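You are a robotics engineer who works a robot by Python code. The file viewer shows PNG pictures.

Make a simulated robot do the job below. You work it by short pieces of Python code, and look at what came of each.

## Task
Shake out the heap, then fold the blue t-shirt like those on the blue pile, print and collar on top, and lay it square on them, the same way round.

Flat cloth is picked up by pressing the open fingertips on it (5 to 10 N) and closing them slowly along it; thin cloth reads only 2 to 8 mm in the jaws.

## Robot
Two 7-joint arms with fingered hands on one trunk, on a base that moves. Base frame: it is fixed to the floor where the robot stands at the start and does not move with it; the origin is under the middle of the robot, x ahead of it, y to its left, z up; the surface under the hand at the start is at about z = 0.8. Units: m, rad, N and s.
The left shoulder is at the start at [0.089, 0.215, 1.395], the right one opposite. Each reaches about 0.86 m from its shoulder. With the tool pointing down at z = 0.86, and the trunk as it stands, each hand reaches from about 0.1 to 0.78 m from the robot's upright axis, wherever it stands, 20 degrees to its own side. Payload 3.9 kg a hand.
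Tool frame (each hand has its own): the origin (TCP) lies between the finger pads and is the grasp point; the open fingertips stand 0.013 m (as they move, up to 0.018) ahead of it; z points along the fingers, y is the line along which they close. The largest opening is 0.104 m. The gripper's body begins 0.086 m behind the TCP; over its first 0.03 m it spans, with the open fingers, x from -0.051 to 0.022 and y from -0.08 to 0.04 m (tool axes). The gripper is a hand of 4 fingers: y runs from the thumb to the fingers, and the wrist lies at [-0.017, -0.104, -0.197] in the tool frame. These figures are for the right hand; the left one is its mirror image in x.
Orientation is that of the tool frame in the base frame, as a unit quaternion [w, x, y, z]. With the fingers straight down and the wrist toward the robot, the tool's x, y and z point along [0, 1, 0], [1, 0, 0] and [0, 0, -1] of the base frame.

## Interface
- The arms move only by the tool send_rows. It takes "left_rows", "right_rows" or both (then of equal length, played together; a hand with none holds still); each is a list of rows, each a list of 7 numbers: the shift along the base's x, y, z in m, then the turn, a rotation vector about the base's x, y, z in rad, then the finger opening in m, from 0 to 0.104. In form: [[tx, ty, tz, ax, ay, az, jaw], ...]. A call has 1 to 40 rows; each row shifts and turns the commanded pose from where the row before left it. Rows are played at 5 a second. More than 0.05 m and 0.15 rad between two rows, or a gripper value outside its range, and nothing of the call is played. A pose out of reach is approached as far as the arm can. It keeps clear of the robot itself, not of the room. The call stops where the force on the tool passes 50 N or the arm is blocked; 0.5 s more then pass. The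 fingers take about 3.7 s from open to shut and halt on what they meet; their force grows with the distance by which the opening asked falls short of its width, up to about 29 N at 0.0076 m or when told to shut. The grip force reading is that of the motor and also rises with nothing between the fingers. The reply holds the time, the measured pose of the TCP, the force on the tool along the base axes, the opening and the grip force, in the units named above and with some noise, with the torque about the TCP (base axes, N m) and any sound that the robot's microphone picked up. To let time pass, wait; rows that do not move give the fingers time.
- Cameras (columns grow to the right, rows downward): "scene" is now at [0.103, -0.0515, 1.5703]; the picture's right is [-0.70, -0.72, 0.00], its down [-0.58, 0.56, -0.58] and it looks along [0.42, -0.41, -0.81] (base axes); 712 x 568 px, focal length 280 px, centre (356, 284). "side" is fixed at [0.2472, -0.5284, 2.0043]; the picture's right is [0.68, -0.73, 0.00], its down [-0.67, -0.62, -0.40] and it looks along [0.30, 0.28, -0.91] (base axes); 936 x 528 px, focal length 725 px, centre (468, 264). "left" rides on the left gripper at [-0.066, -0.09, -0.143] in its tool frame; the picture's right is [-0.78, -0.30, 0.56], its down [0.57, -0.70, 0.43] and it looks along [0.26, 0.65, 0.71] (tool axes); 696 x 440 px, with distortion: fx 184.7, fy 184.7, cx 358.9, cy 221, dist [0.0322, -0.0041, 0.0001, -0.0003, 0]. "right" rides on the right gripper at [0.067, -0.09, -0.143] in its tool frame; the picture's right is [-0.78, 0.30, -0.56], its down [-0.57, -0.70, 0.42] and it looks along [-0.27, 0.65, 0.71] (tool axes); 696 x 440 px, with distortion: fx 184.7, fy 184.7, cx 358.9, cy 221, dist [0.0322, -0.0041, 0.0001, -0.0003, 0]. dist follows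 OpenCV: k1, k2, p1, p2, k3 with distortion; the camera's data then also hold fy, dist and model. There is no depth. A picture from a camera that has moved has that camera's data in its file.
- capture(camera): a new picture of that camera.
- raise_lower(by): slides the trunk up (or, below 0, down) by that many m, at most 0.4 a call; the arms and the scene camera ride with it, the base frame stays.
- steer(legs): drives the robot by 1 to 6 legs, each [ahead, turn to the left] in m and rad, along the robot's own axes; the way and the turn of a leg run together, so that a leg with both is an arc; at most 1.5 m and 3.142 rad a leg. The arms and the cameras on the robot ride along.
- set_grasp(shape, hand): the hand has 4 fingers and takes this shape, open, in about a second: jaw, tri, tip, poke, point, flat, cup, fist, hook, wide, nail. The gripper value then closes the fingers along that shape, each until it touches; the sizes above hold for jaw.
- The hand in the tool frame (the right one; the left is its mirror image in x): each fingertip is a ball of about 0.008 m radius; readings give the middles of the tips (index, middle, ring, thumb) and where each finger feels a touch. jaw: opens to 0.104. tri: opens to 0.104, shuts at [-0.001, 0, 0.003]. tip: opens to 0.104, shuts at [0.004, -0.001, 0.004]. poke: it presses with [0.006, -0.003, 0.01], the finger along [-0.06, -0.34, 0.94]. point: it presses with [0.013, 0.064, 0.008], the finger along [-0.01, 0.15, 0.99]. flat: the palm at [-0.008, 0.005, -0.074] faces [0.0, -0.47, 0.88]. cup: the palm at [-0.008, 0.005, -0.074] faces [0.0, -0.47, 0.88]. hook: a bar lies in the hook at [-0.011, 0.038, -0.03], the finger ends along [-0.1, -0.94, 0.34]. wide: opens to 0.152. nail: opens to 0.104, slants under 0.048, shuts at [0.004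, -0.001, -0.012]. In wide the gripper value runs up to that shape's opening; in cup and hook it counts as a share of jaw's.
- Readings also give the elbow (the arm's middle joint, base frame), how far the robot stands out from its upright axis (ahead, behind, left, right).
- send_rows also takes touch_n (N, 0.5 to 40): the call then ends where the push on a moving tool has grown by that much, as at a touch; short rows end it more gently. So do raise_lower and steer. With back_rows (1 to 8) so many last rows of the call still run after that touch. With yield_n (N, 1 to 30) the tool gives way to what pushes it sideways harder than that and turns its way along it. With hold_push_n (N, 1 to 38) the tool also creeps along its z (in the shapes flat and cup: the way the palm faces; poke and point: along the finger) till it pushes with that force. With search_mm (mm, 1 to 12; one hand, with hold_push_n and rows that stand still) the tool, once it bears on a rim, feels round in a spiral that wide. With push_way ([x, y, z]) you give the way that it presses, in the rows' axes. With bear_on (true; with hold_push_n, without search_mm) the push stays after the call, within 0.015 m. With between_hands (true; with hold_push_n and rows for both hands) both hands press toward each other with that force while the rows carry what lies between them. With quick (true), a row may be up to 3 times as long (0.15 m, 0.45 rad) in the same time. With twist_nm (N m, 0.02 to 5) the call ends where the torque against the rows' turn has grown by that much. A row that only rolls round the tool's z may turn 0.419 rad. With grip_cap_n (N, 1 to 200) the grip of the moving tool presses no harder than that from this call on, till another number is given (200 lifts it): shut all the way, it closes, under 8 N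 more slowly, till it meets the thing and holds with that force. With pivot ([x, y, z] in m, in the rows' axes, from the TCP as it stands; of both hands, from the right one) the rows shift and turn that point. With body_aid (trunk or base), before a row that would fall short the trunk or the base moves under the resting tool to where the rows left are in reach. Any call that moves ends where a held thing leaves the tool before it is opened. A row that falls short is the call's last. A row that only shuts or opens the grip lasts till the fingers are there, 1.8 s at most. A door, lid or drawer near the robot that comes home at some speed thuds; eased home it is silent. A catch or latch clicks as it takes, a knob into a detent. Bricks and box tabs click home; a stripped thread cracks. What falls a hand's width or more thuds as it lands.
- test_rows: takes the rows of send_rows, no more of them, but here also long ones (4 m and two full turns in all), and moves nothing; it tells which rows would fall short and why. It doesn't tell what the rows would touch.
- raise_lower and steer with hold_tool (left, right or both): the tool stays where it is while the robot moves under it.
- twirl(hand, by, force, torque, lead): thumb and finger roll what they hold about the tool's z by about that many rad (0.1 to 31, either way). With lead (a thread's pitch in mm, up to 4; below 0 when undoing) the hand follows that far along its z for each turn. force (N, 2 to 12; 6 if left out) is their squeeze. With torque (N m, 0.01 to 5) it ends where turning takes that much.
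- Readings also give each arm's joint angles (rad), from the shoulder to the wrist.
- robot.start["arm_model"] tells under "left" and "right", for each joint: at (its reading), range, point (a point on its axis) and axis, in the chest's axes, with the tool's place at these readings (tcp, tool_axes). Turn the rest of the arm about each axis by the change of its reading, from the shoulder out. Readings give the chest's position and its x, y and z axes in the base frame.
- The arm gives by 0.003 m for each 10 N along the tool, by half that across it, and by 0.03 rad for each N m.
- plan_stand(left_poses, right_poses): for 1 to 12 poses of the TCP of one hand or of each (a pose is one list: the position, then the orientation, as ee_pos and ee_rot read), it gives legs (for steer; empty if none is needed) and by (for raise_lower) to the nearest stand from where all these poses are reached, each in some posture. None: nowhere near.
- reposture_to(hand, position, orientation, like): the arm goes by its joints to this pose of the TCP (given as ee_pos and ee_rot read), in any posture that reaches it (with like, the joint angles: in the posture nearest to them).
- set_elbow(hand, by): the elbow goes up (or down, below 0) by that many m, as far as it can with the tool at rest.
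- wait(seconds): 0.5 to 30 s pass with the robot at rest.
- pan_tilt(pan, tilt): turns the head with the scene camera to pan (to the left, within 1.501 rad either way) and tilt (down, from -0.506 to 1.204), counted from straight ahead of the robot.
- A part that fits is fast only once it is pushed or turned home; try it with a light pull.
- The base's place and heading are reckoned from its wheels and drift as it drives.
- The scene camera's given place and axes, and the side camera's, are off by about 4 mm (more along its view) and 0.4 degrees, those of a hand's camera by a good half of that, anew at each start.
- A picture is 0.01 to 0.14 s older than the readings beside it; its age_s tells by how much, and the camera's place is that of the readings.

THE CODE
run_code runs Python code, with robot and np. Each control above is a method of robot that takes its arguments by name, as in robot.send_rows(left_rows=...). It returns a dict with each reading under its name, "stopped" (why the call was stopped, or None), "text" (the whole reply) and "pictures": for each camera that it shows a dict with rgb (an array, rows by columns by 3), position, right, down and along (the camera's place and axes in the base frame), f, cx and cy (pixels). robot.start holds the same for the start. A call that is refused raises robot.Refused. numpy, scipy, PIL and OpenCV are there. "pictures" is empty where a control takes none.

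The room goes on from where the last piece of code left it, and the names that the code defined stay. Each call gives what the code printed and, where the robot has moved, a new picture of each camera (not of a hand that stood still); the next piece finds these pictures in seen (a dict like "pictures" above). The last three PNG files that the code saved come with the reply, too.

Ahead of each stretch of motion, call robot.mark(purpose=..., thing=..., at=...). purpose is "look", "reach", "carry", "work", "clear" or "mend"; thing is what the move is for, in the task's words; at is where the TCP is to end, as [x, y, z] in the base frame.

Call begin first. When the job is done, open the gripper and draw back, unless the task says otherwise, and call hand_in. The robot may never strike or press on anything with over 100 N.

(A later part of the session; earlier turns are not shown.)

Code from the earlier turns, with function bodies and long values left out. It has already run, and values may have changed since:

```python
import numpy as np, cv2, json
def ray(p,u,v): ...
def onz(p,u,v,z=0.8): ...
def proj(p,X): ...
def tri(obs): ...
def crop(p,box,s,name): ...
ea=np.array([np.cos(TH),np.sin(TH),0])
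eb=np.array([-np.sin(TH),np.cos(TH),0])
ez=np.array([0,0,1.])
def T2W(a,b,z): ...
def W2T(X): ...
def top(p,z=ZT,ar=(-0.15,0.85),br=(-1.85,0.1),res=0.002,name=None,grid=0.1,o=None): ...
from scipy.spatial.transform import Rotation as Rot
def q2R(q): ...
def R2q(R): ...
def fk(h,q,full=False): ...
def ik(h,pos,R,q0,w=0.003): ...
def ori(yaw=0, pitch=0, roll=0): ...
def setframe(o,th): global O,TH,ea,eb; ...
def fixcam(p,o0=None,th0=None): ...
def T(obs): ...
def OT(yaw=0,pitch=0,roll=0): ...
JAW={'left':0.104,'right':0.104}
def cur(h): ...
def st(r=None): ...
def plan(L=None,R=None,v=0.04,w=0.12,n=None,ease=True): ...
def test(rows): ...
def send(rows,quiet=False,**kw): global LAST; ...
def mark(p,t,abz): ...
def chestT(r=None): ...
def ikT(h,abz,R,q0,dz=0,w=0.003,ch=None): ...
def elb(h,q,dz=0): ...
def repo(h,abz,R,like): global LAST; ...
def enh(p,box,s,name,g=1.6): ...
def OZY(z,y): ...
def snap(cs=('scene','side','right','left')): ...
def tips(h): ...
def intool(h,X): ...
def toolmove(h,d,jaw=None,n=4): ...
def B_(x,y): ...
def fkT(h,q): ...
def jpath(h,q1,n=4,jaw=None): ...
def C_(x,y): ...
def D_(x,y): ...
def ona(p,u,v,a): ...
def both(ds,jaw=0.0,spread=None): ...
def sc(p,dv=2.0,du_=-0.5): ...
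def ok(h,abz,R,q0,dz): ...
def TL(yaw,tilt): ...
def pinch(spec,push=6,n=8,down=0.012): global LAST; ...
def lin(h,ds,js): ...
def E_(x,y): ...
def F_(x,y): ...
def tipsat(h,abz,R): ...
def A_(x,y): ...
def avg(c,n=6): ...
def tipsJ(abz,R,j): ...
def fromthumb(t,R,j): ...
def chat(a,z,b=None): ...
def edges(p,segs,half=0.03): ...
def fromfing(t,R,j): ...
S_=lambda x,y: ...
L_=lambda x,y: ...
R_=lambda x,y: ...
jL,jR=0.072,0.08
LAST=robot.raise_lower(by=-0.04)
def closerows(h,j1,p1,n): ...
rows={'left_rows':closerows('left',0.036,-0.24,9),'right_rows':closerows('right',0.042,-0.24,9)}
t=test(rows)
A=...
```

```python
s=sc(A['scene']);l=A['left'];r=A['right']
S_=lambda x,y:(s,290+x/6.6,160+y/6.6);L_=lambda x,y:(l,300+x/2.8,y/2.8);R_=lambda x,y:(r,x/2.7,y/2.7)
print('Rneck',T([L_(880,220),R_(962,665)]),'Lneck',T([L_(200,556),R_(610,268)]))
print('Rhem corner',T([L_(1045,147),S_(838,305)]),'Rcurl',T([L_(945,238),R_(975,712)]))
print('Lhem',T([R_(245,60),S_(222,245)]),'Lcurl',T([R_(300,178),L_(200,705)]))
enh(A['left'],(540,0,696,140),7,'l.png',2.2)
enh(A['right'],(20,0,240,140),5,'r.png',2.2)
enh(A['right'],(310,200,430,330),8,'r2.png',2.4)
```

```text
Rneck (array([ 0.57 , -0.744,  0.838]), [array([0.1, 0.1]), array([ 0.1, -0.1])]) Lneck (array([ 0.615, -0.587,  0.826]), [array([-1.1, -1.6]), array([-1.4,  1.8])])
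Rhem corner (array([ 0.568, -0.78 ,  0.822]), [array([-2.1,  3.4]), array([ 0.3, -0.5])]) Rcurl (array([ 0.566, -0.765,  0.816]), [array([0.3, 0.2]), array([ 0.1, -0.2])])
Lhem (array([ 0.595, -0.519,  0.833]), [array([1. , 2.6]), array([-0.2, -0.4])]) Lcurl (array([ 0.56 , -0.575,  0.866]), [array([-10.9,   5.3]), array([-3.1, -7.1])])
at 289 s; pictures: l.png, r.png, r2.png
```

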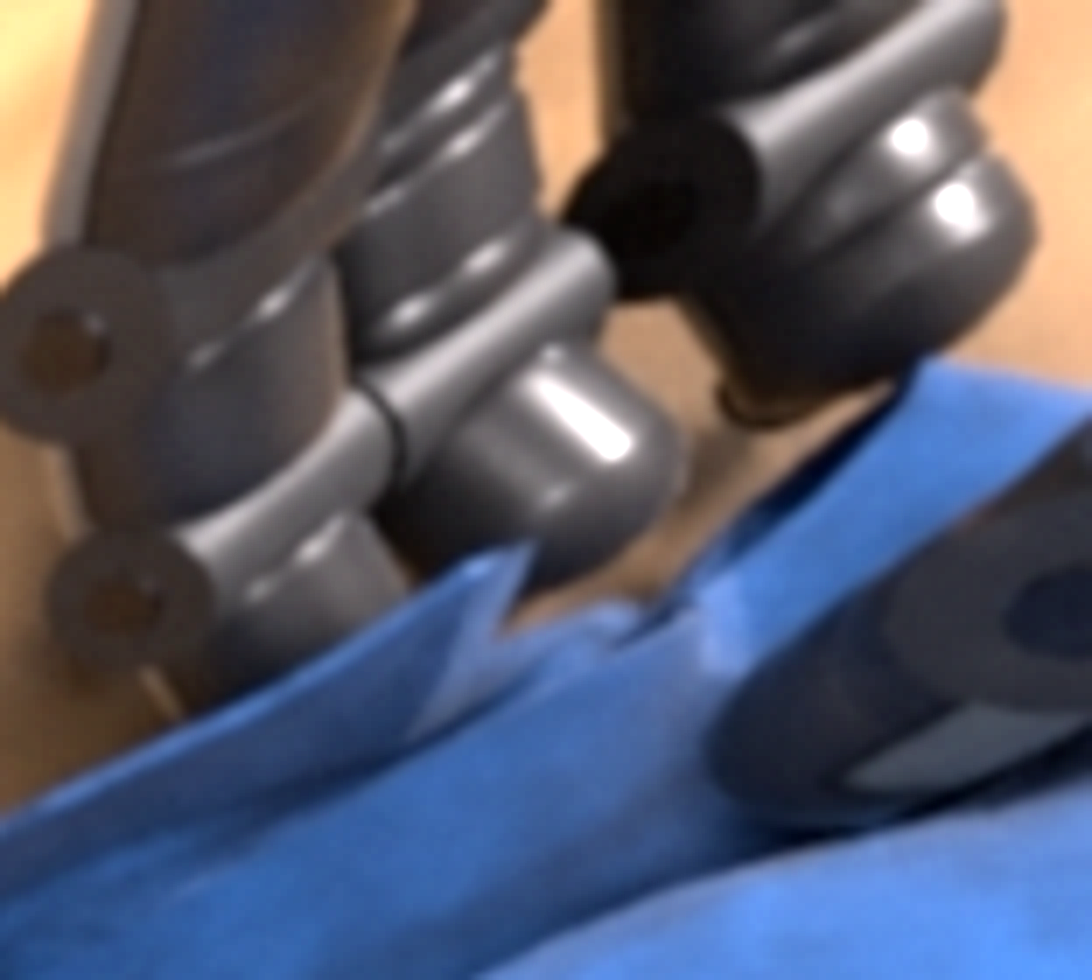

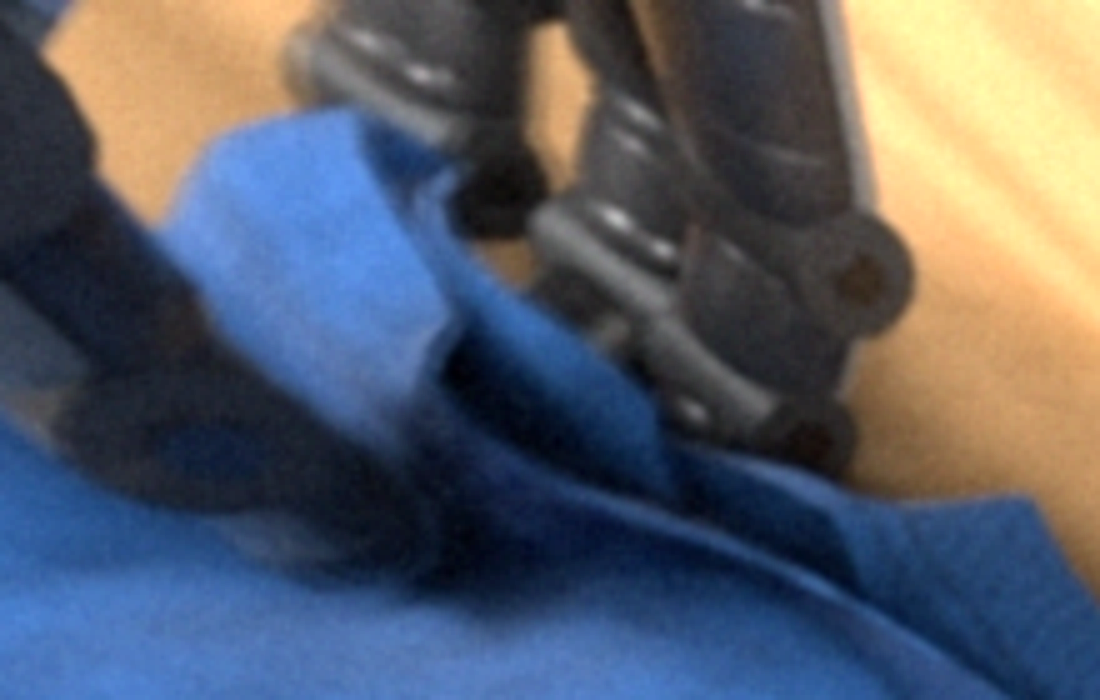

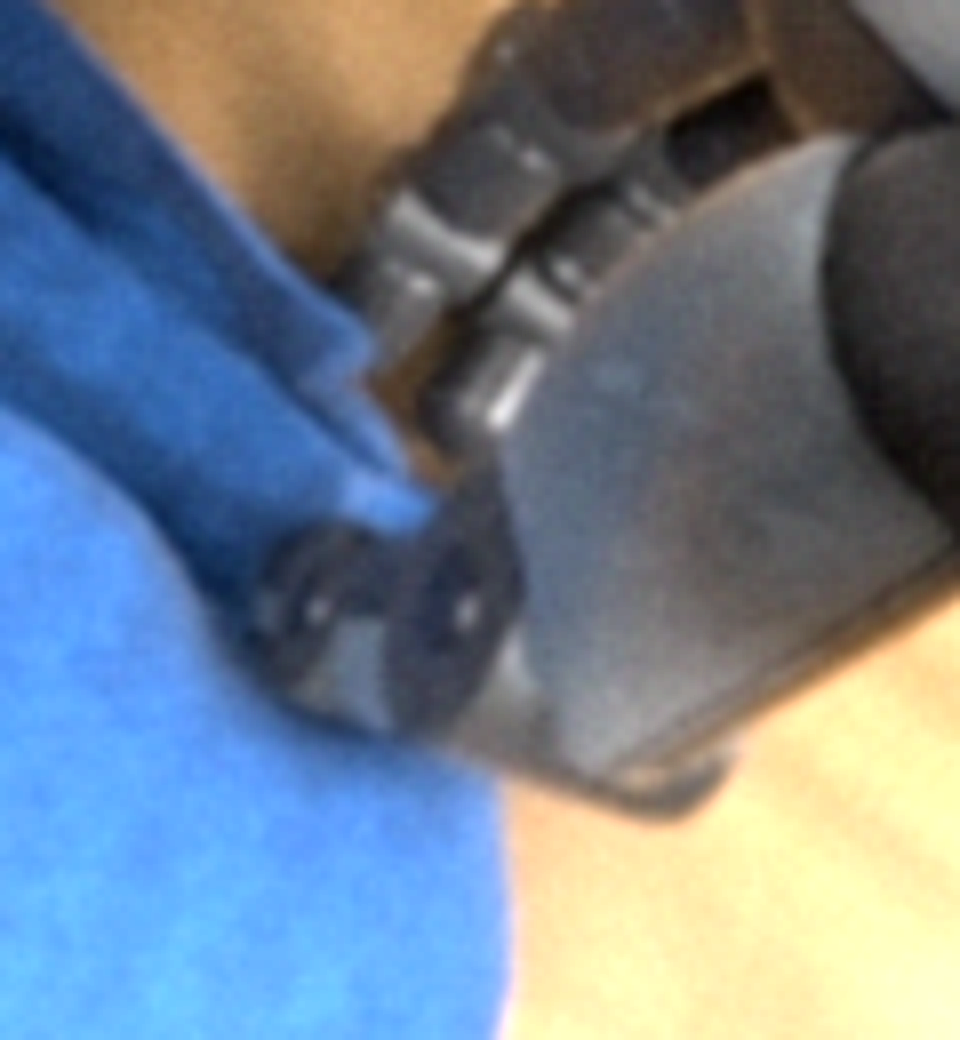

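```python
def fingrows(h,steps):
    """steps: (finger shift a, finger dz, pitch, jaw, n) relative to the present finger place"""
    p,R=cur(h);j0=JAW[h];p0=np.arcsin(R.apply([0,1,0])[2])
    f0=p+R.apply([0,(j0/2+0.008),0.004]);rows=[];X0=p;R0_=R;prev=np.array([0,0,p0,j0])
    for da,dz,pp,jj,n in steps:
        nx=np.array([da,dz,pp,jj])
        for k in range(1,n+1):
            v=prev+(nx-prev)*k/n;Rk=Rot.from_rotvec(-(v[2]-p0)*eb)*R
            X=f0+v[0]*ea+v[1]*ez-Rk.apply([0,(v[3]/2+0.008),0.004])
            rows.append([*(X-X0),*(Rk*R0_.inv()).as_rotvec(),float(v[3])]);X0,R0_=X,Rk
        prev=nx
    return rows
rl=closerows('left',0.008,-0.27,7)+[[0,0,0,0,0,0,0.0]]*3
rr=fingrows('right',[(0,0,-0.15,0.042,3),(0,0,-0.22,0.02,7)])
rows={'left_rows':rl,'right_rows':rr}
t=test(rows)
if 'every row' in t:
    send(rows,hold_push_n=5,push_way=[0,0,-1])
    for h in('left','right'):print(np.round([W2T(t) for t in tips(h)],4))
    A={c:avg(c,3) for c in ('scene','right','left')}
    enh(A['scene'],(290,160,450,260),6.6,'s.png',1.7)
    enh(A['left'],(300,0,696,340),2.8,'l.png',1.9)
    enh(A['right'],(0,0,420,340),2.7,'r.png',1.9)
```

```text
test 10 every row is in reach
left fingertips at the last pose, as now bent (base frame): [[0.793, -0.792, 0.805], [0.801, -0.775, 0.805], [0.804, -0.755, 0.809], [0.761, -0.774, 0.817]]
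right fingertips at the last pose, as now bent (base frame): [[0.749, -0.982, 0.814], [0.742, -1.0, 0.813], [0.733, -1.017, 0.818], [0.713, -0.979, 0.822]]
t 291.7 stopped None chest [-0.187 -0.601  1.123] head -0.004
  left [ 0.5566 -0.5455  0.8187] F [1.8, -0.5, 6.1] w 0.01 g 29.1 q [1.18, 0.122, -0.59, 0.637, 0.553, -1.281, 0.555] elb [ 0.18 -0.42  1.03]
  right [ 0.5759 -0.7548  0.8231] F [2.0, -0.8, 5.2] w 0.0119 g 5.2 q [1.133, 0.173, -0.33, 0.621, 0.4, -1.248, 0.342] elb [ 0.17 -0.81  1.03]
  > left_touch: [[-0.0109, 0.0128, 0.0121], -, -, -]
  > left joints allow a turn about the tool's z of: [0.524, -0.349]
  > right joints allow a turn about the tool's z of: [0.524, -0.349]
[[ 0.5683 -0.5541  0.8128]
 [ 0.5682 -0.5344  0.8117]
 [ 0.5645 -0.5159  0.8156]
 [ 0.5489 -0.5456  0.8193]]
[[ 0.5872 -0.7463  0.8176]
 [ 0.587  -0.7662  0.8173]
 [ 0.5868 -0.785   0.8194]
 [ 0.5723 -0.7541  0.8252]]
at 292 s; pictures: scene, right, left, side, s.png, l.png, r.png
```

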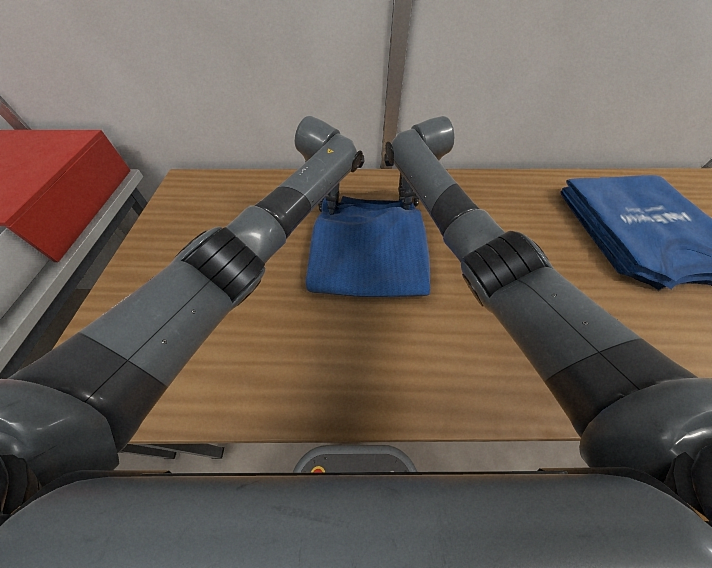

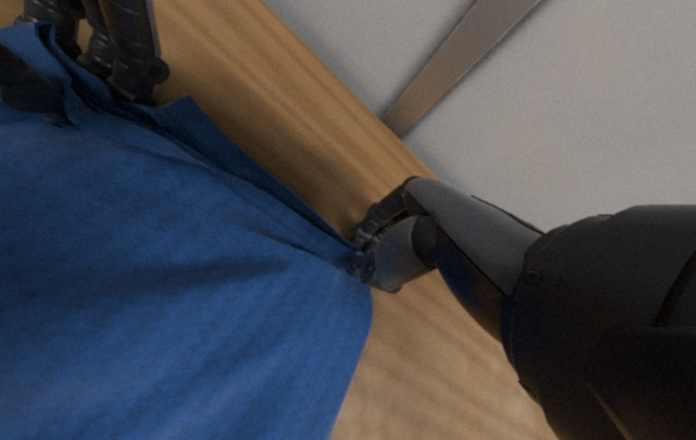

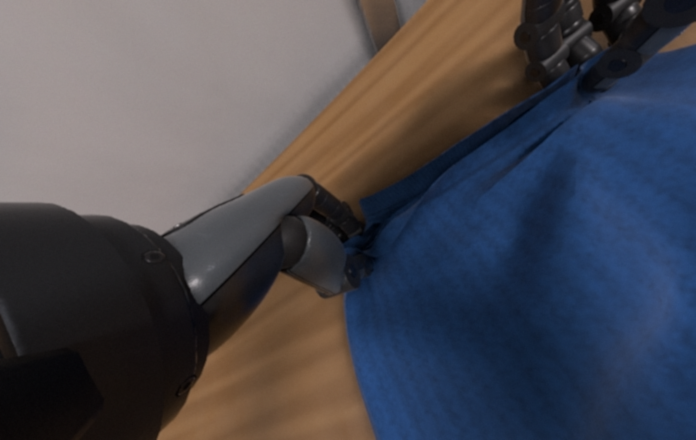

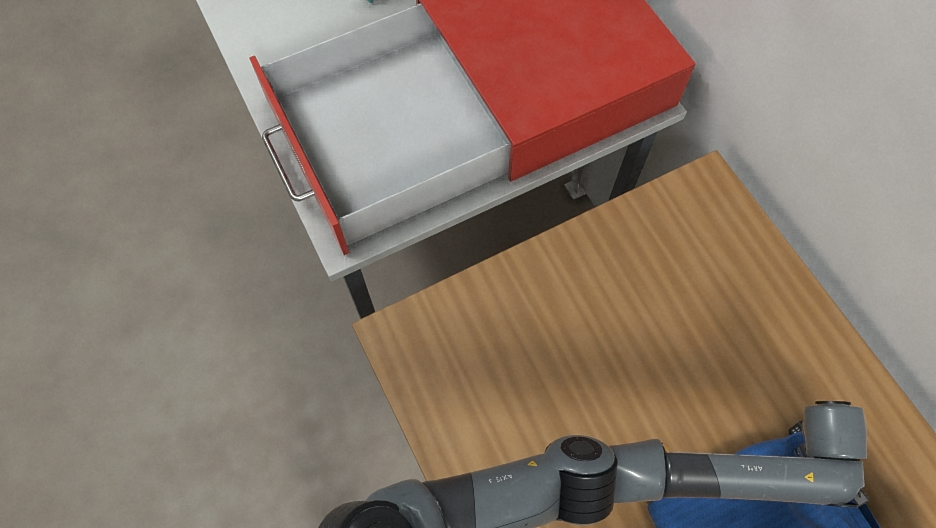

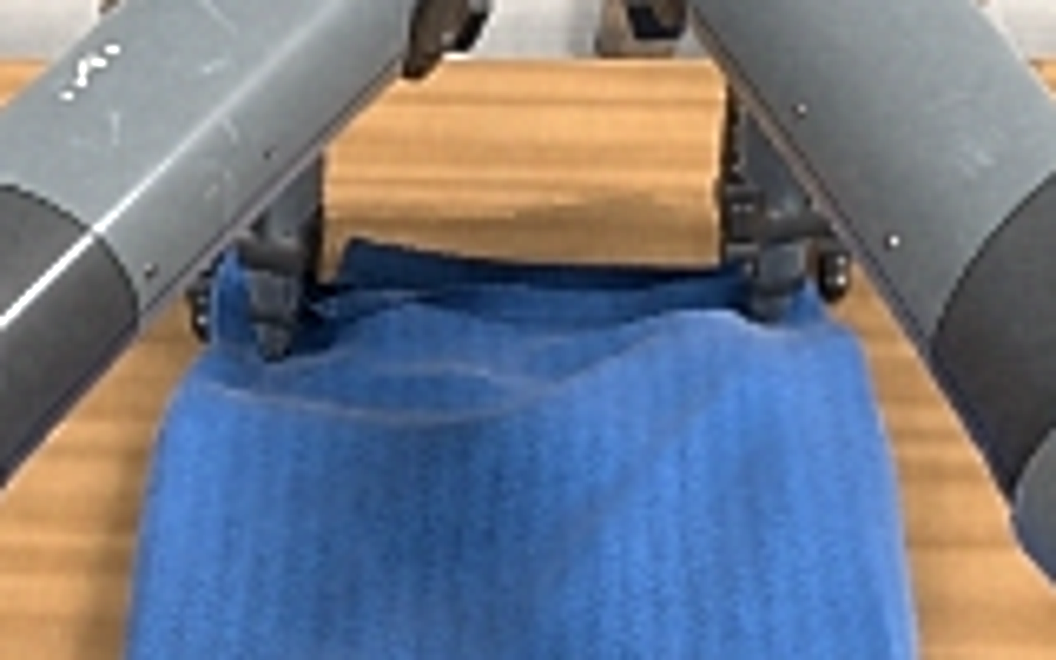

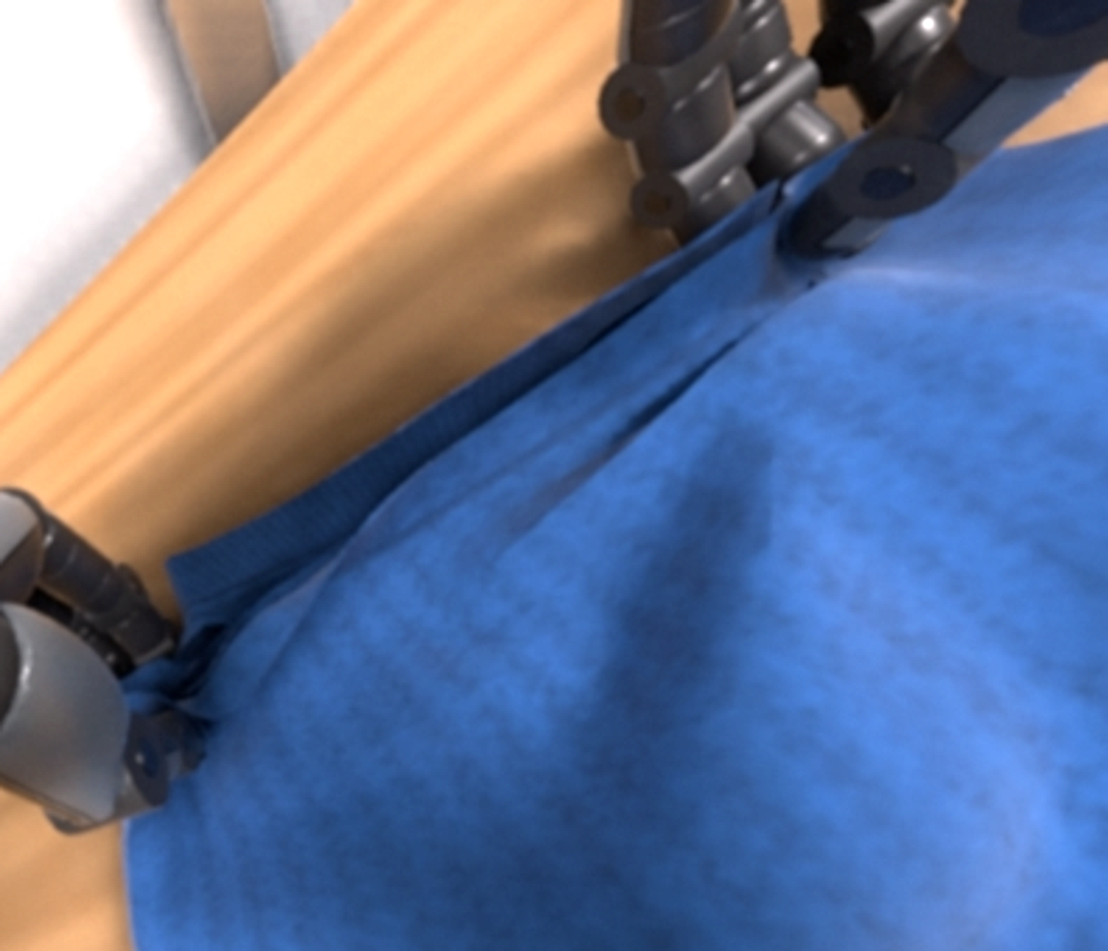

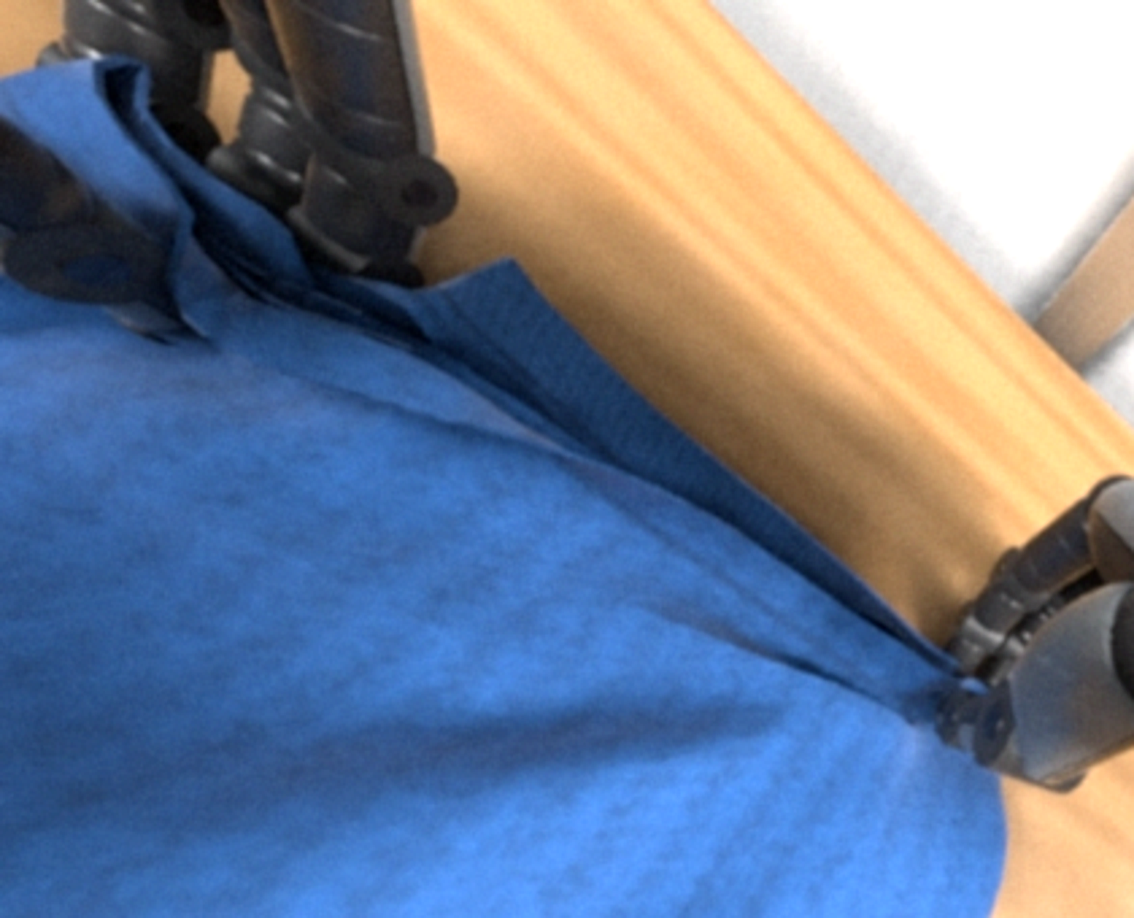

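```python
A={c:avg(c,6) for c in ('scene','right','left')}
enh(A['left'],(500,0,696,150),5.5,'l.png',2.3)
enh(A['right'],(310,200,430,330),8,'r2.png',2.6)
enh(A['scene'],(385,180,435,230),20,'s.png',1.9)
print(proj(A['left'],tips('right')),LAST['right_fingertips'])
```

```text
[[555.20403215  80.43044416]
 [586.43857468  57.95282806]
 [621.0550211   31.20732103]
 [594.41151515  70.92223538]] [[0.0085, 0.0123, 0.0028], [-0.0114, 0.0122, 0.0031], [-0.0302, 0.0115, 0.0011], [0.0007, -0.0039, -0.0012]]
at 292 s; pictures: l.png, r2.png, s.png
```

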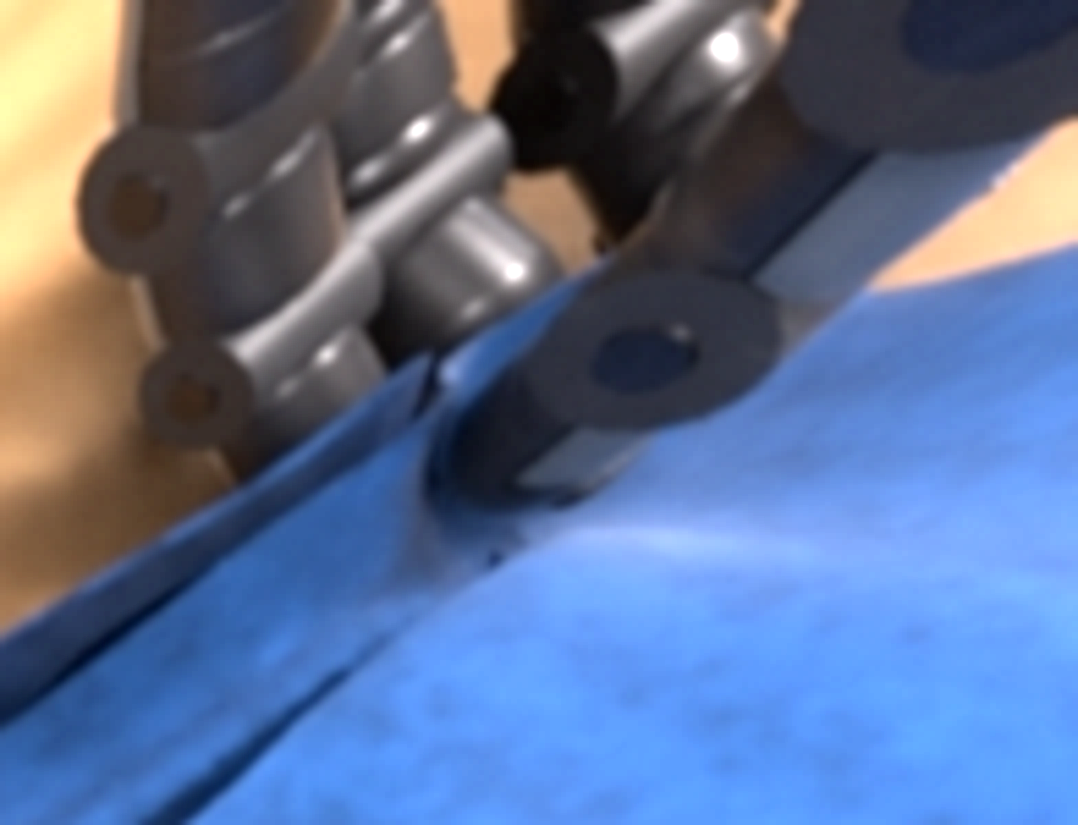

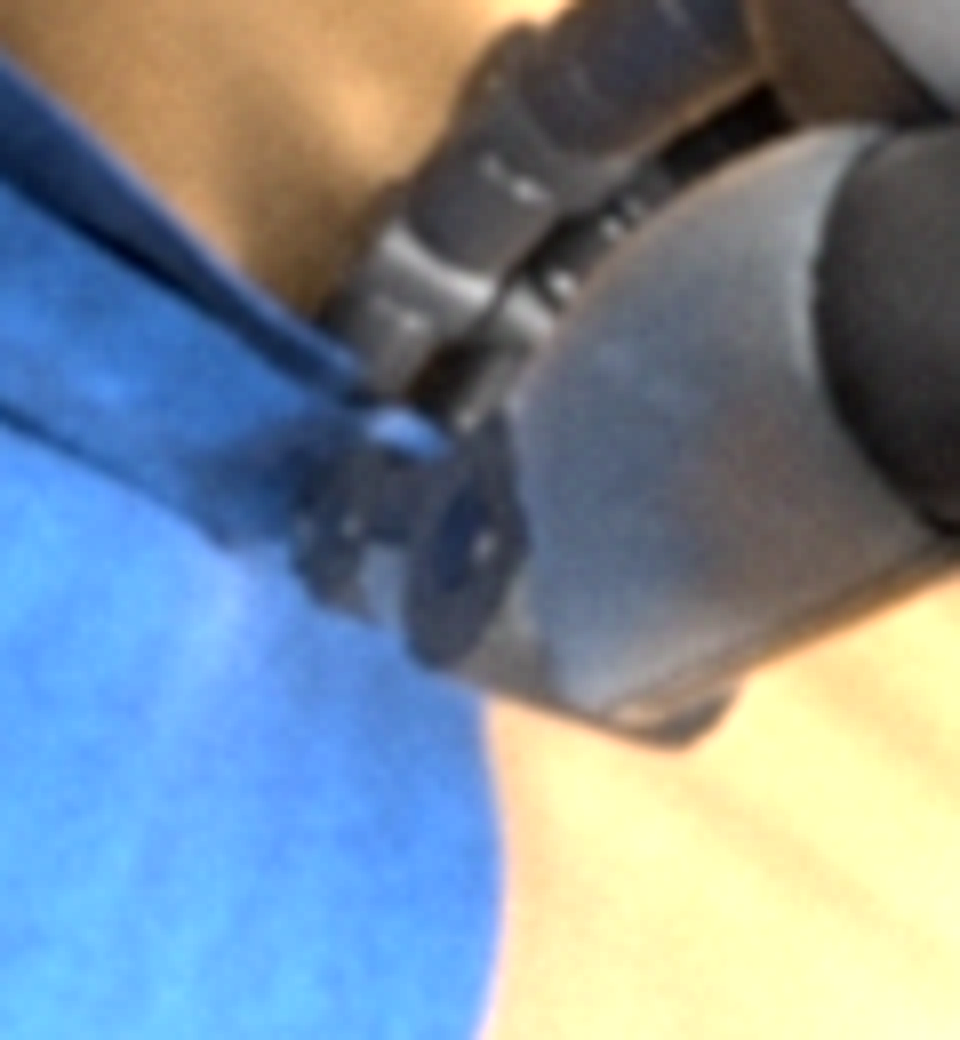

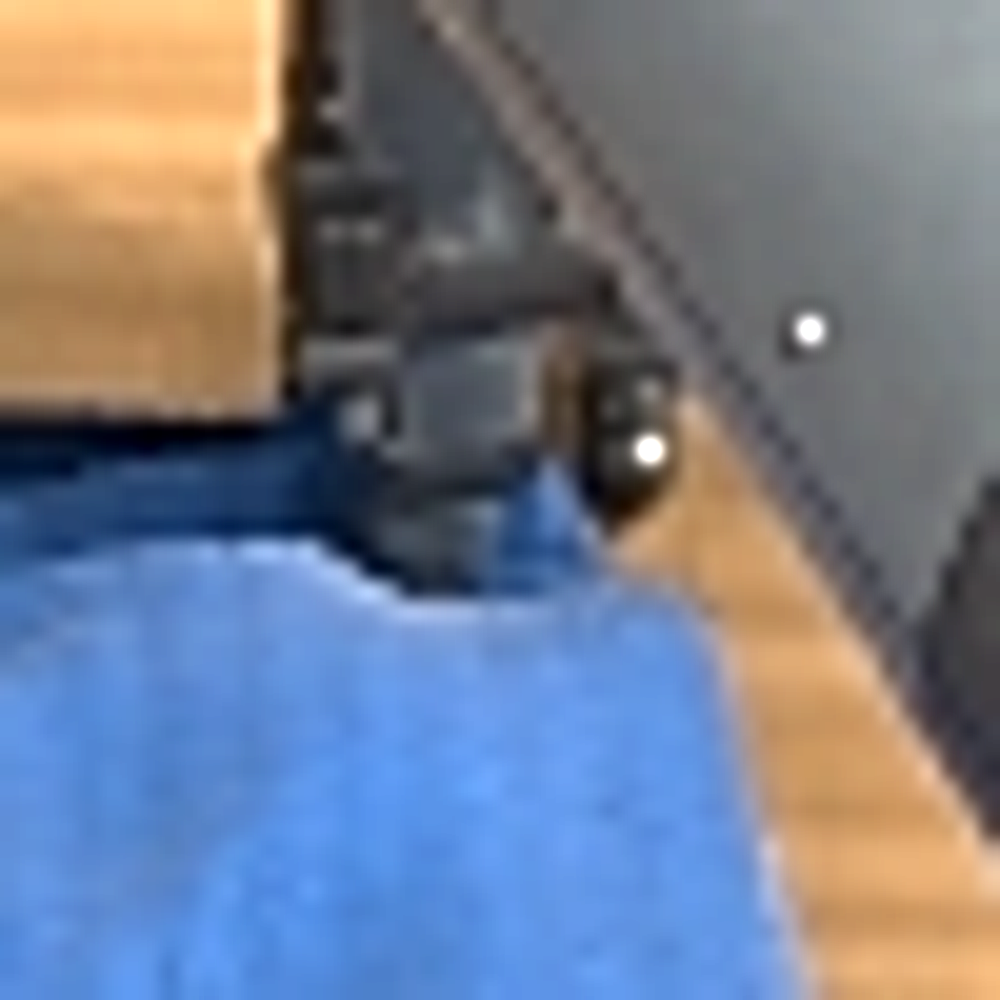

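```python
mark('mend','folded blue t-shirt, right shoulder corner',(0.565,-0.755,0.823))
rr=[[0,0,0,0,0,0,0.008],[0,0,0,0,0,0,0.0],[0,0,0,0,0,0,0.0]]
send({'right_rows':rr},quiet=True);print(LAST['right_gripper_width'],LAST['right_fingertips'])
rr=fingrows('right',[(0.018,0.006,-0.15,0.0,5)])
t=test({'right_rows':rr})
if 'every row' in t:
    send({'right_rows':rr})
    print(np.round([W2T(t) for t in tips('right')],4))
    A={c:avg(c,4) for c in ('scene','right','left')}
    enh(A['scene'],(290,160,450,260),6.6,'s.png',1.7)
    enh(A['left'],(440,0,696,200),4.2,'l.png',2.1)
    enh(A['right'],(260,170,440,350),5.5,'r2.png',2.3)
```

```text
0.0038 [[0.0079, 0.0078, 0.0015], [-0.011, 0.0079, 0.0022], [-0.0302, 0.0054, 0.0016], [-0.0011, 0.0004, -0.0009]]
test 5 every row is in reach
right fingertips at the last pose, as now bent (base frame): [[0.757, -0.986, 0.821], [0.751, -1.003, 0.821], [0.743, -1.02, 0.823], [0.748, -0.991, 0.826]]
t 296.1 stopped None chest [-0.186 -0.601  1.123] head -0.004
  left [ 0.5569 -0.5455  0.8186] F [0.3, 0.1, 6.6] w 0.0097 g 29.1 q [1.182, 0.122, -0.59, 0.634, 0.555, -1.281, 0.553] elb [ 0.18 -0.42  1.03]
  right [ 0.5934 -0.7542  0.8254] F [0.2, -0.2, -0.1] w 0.0008 g 29.3 q [1.141, 0.171, -0.342, 0.597, 0.384, -1.157, 0.351] elb [ 0.17 -0.81  1.03]
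  > left_touch: [[-0.0101, 0.013, 0.012], -, -, -]
  > right joints allow a turn about the tool's z of: [0.349, -0.349]
[[ 0.6003 -0.7474  0.8208]
 [ 0.6009 -0.7652  0.822 ]
 [ 0.5958 -0.7838  0.8238]
 [ 0.5941 -0.7548  0.8267]]
at 299 s; pictures: scene, right, side, s.png, l.png, r2.png
```

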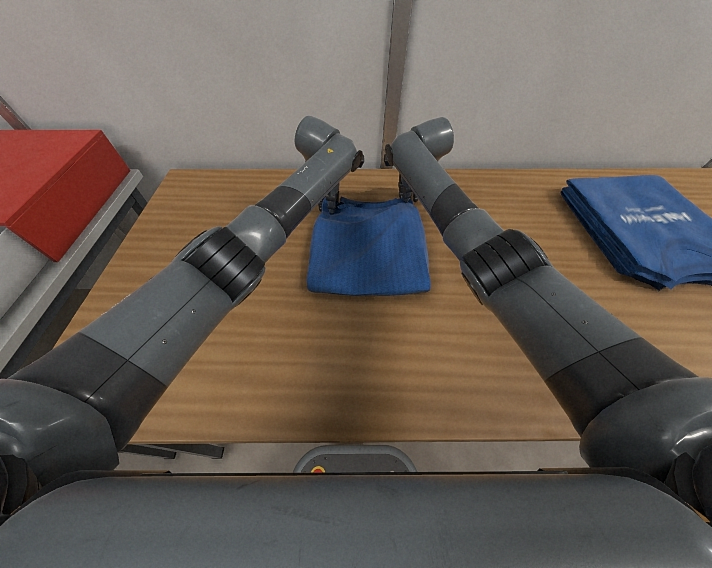

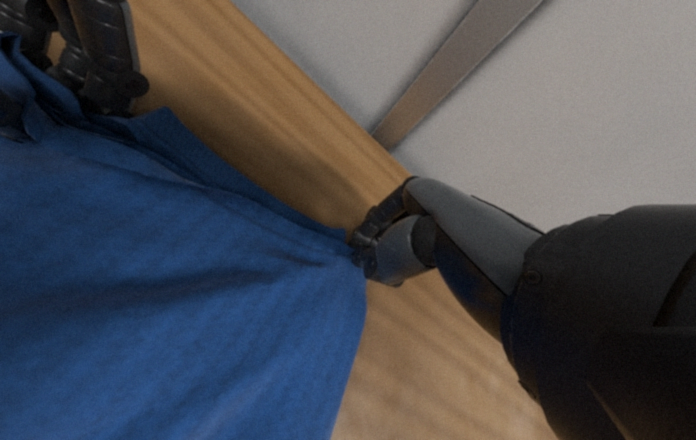

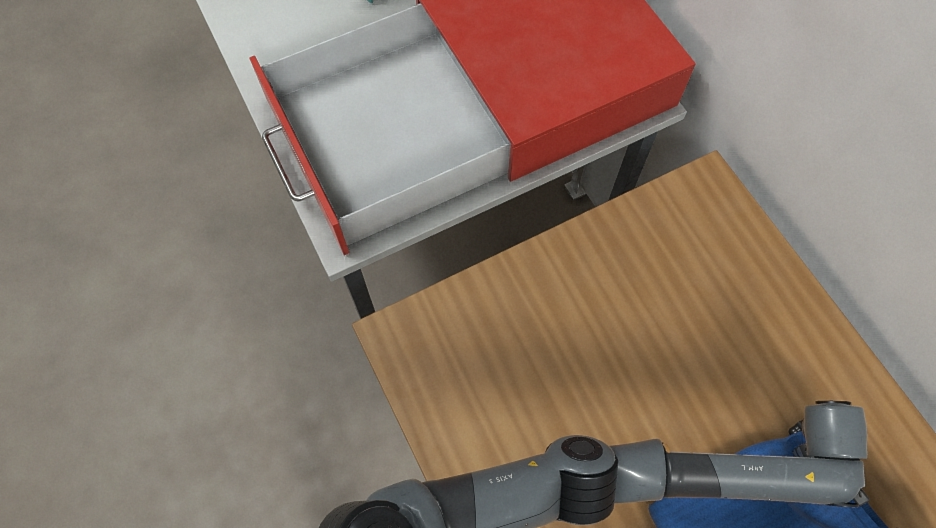

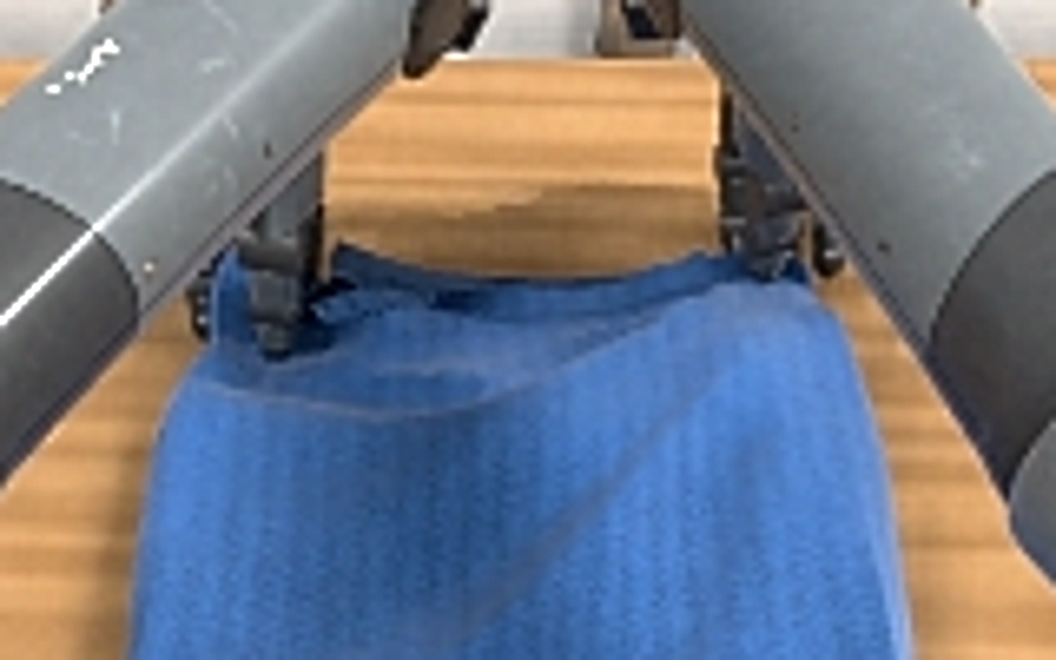

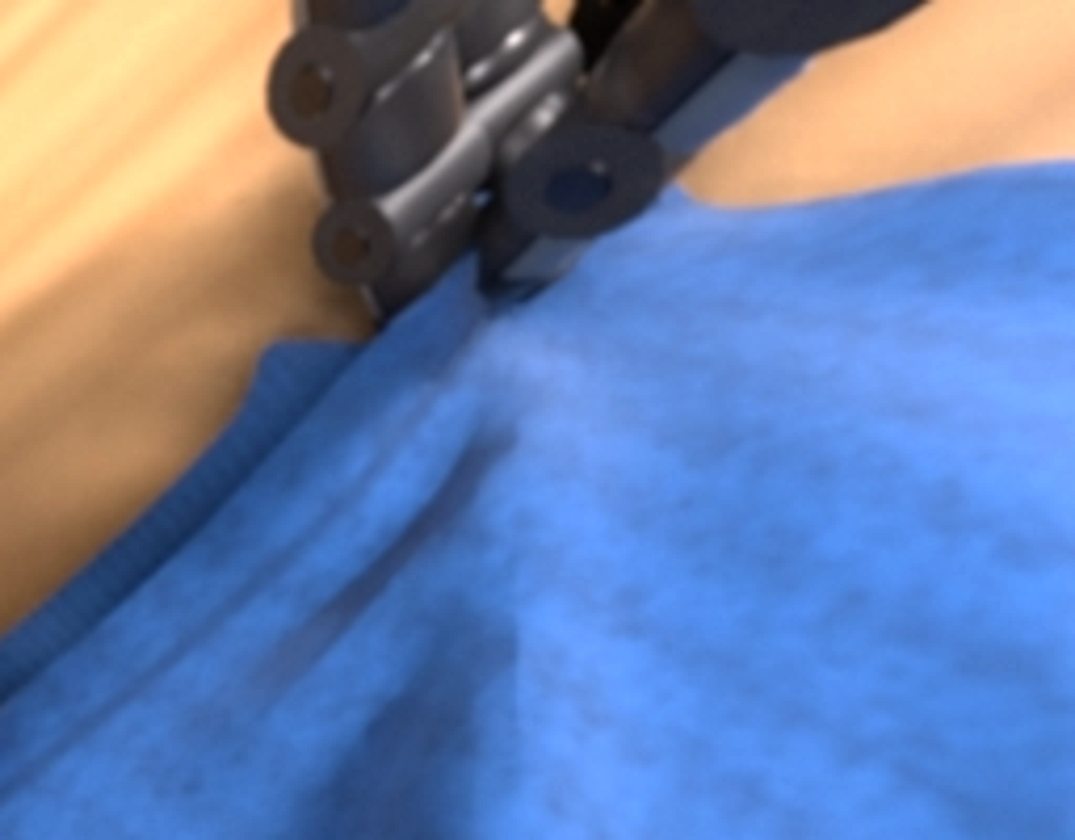

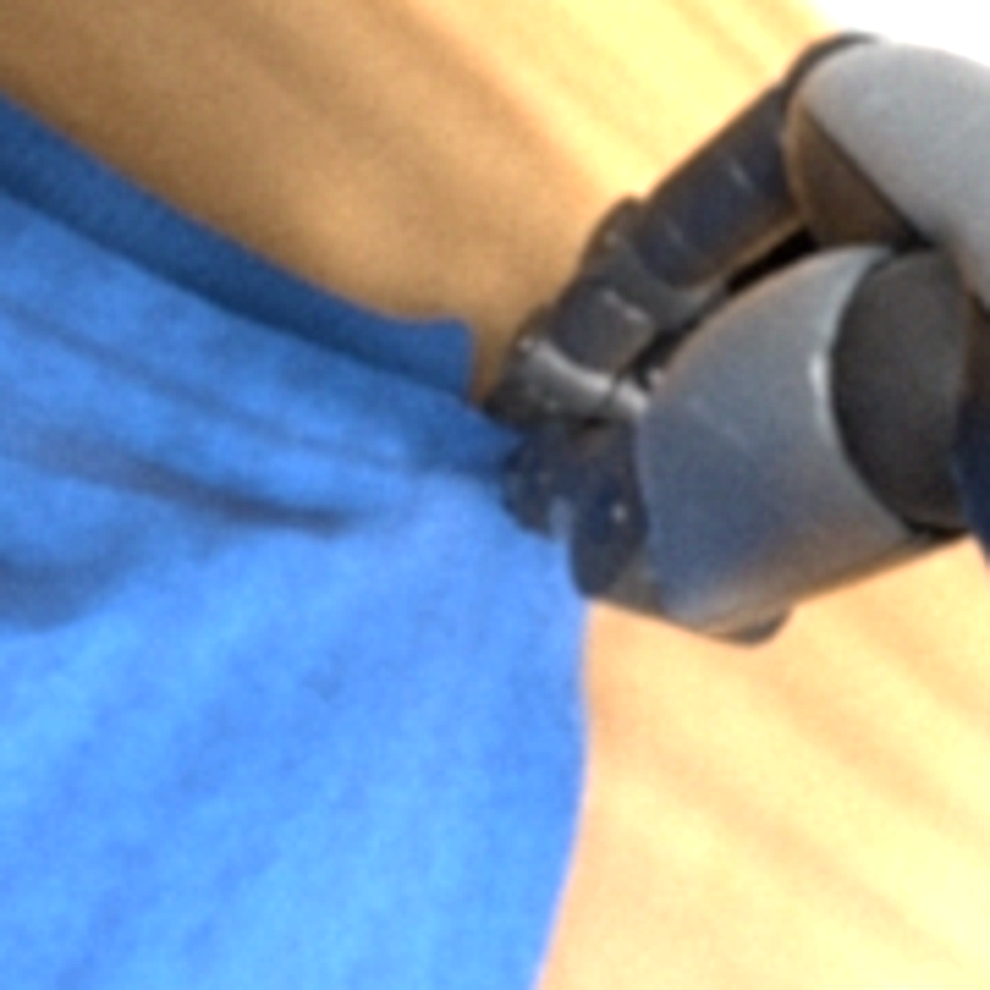

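```python
s=sc(A['scene']);l=A['left'];r=A['right']
print('Rneck',T([(l,440+265/4.2,345/4.2),(r,260+468/5.5,170+322/5.5)]))
print('Lneck',T([(s,290+338/6.6,160+243/6.6),(r,165,107)]))
GO2=OT(0,-0.12);jR=0.062
w1=fromfing((0.612,-0.755,0.828),OT(0,-0.17),0.02)
w2=fromthumb((0.560,-0.754,0.858),OT(0,-0.2),0.045)
w3=fromthumb((0.540,-0.752,0.862),OT(0,-0.18),jR)
w4=fromthumb((0.540,-0.752,0.838),GO2,jR)
print(np.round([w1,w2,w3,w4],3),tipsJ(w4,GO2,jR))
rows=plan(R=[(w1,OT(0,-0.17),0.018),(w2,OT(0,-0.2),0.04),(w3,OT(0,-0.18),jR),(w4,GO2,jR)],v=0.007,ease=False)
t=test(rows)
```

```text
Rneck (array([ 0.618, -0.733,  0.813]), [array([-0.8, -0.8]), array([-0.4,  0.8])])
Lneck (array([ 0.61 , -0.567,  0.823]), [array([-0.2, -0.4]), array([0.7, 1.9])])
[[ 0.595 -0.755  0.835]
 [ 0.59  -0.754  0.855]
 [ 0.579 -0.752  0.858]
 [ 0.579 -0.752  0.836]] [[ 0.6173 -0.742   0.8277]
 [ 0.6173 -0.763   0.8277]
 [ 0.6178 -0.784   0.8316]
 [ 0.54   -0.752   0.838 ]]
test 10 every row is in reach
right fingertips at the last pose, as now bent (base frame): [[0.743, -0.979, 0.832], [0.738, -0.997, 0.832], [0.728, -1.013, 0.835], [0.736, -0.985, 0.837]]
at 302 s; pictures: scene, side
```

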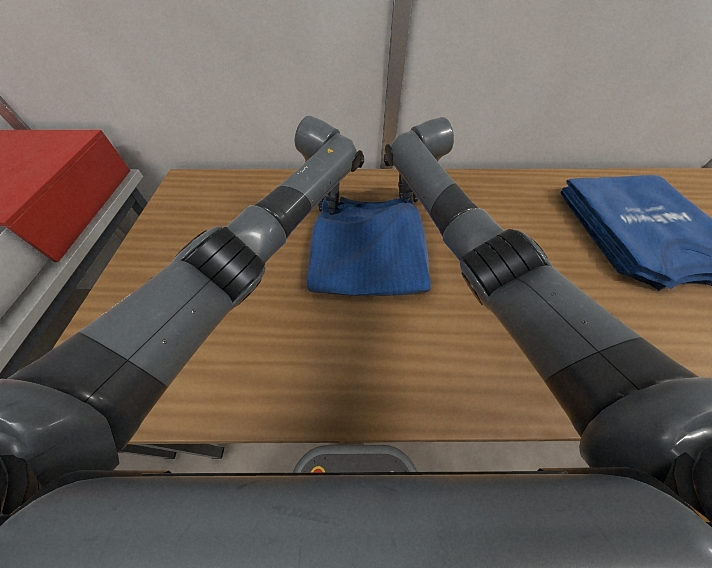

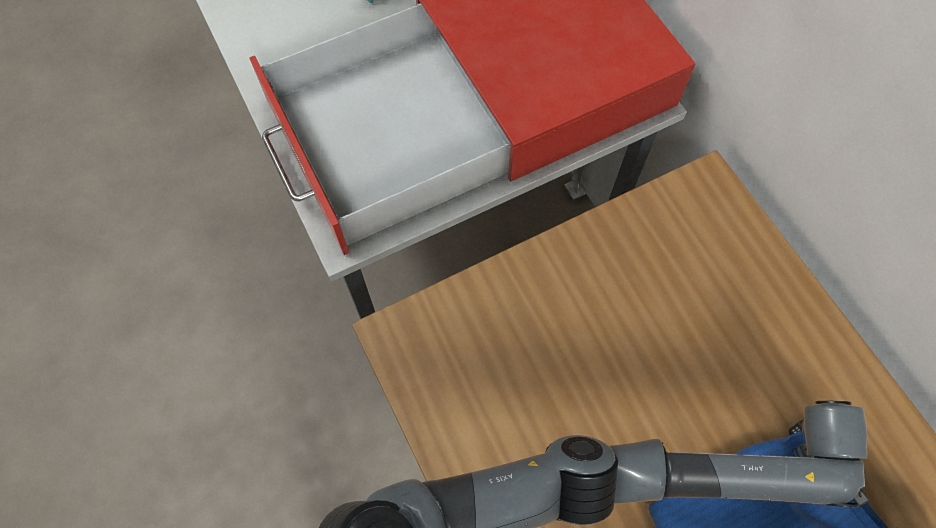

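```python
GO2=OT(0,-0.11);jR=0.072
w2=fromthumb((0.565,-0.755,0.860),OT(0,-0.2),0.04)
w3=fromthumb((0.538,-0.755,0.862),OT(0,-0.16),jR)
w4=fromthumb((0.538,-0.755,0.832),GO2,jR)
print(tipsJ(w4,GO2,jR))
rows=plan(R=[(w1,OT(0,-0.17),0.018),(w2,OT(0,-0.2),0.04),(w3,OT(0,-0.16),jR),(w4,GO2,jR)],n=17,ease=False)
t=test(rows)
if 'every row' in t:
    send(rows,quiet=True)
    send({'right_rows':[[0,0,-0.002,0,0,0,jR]]*2+[[0,0,0,0,0,0,jR]]*3},hold_push_n=6,push_way=[0,0,-1])
    print(np.round([W2T(t) for t in tips('right')],4))
    A={c:avg(c,4) for c in ('scene','right','left')}
    enh(A['scene'],(290,160,450,260),6.6,'s.png',1.7)
    enh(A['left'],(440,0,696,200),4.2,'l.png',2.1)
    enh(A['right'],(260,170,440,350),5.5,'r2.png',2.3)
```

```text
[[ 0.6254 -0.745   0.8213]
 [ 0.6254 -0.766   0.8213]
 [ 0.6258 -0.787   0.8253]
 [ 0.538  -0.755   0.832 ]]
test 17 every row is in reach
right fingertips at the last pose, as now bent (base frame): [[0.745, -0.983, 0.826], [0.74, -1.0, 0.826], [0.73, -1.017, 0.829], [0.737, -0.989, 0.831]]
t 307.4 stopped None chest [-0.187 -0.601  1.123] head -0.004
  left [ 0.5567 -0.5455  0.8187] F [1.7, 0.0, 5.6] w 0.0097 g 29.0 q [1.182, 0.12, -0.592, 0.632, 0.555, -1.279, 0.553] elb [ 0.18 -0.42  1.03]
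  right [ 0.5828 -0.7555  0.8249] F [0.4, -0.9, 6.3] w 0.0721 g 0.1 q [1.007, 0.188, -0.321, 0.822, 0.305, -1.208, 0.387] elb [ 0.16 -0.82  1.  ]
  > left_mean force: [1.7, -0.15, 5.58]
  > left_touch: [[-0.0098, 0.0133, 0.0121], -, -, -]
  > right_mean force: [0.69, -0.74, 6.14]
  > right_touch: [[0.0156, 0.0469, 0.0122], [-0.0095, 0.0434, 0.0135], -, -]
  > right joints allow a turn about the tool's z of: [0.524, -0.524]
[[ 0.626  -0.7438  0.8157]
 [ 0.6267 -0.7669  0.8157]
 [ 0.6264 -0.7881  0.8195]
 [ 0.5376 -0.7555  0.827 ]]
at 307 s; pictures: scene, right, side, s.png, l.png, r2.png
```

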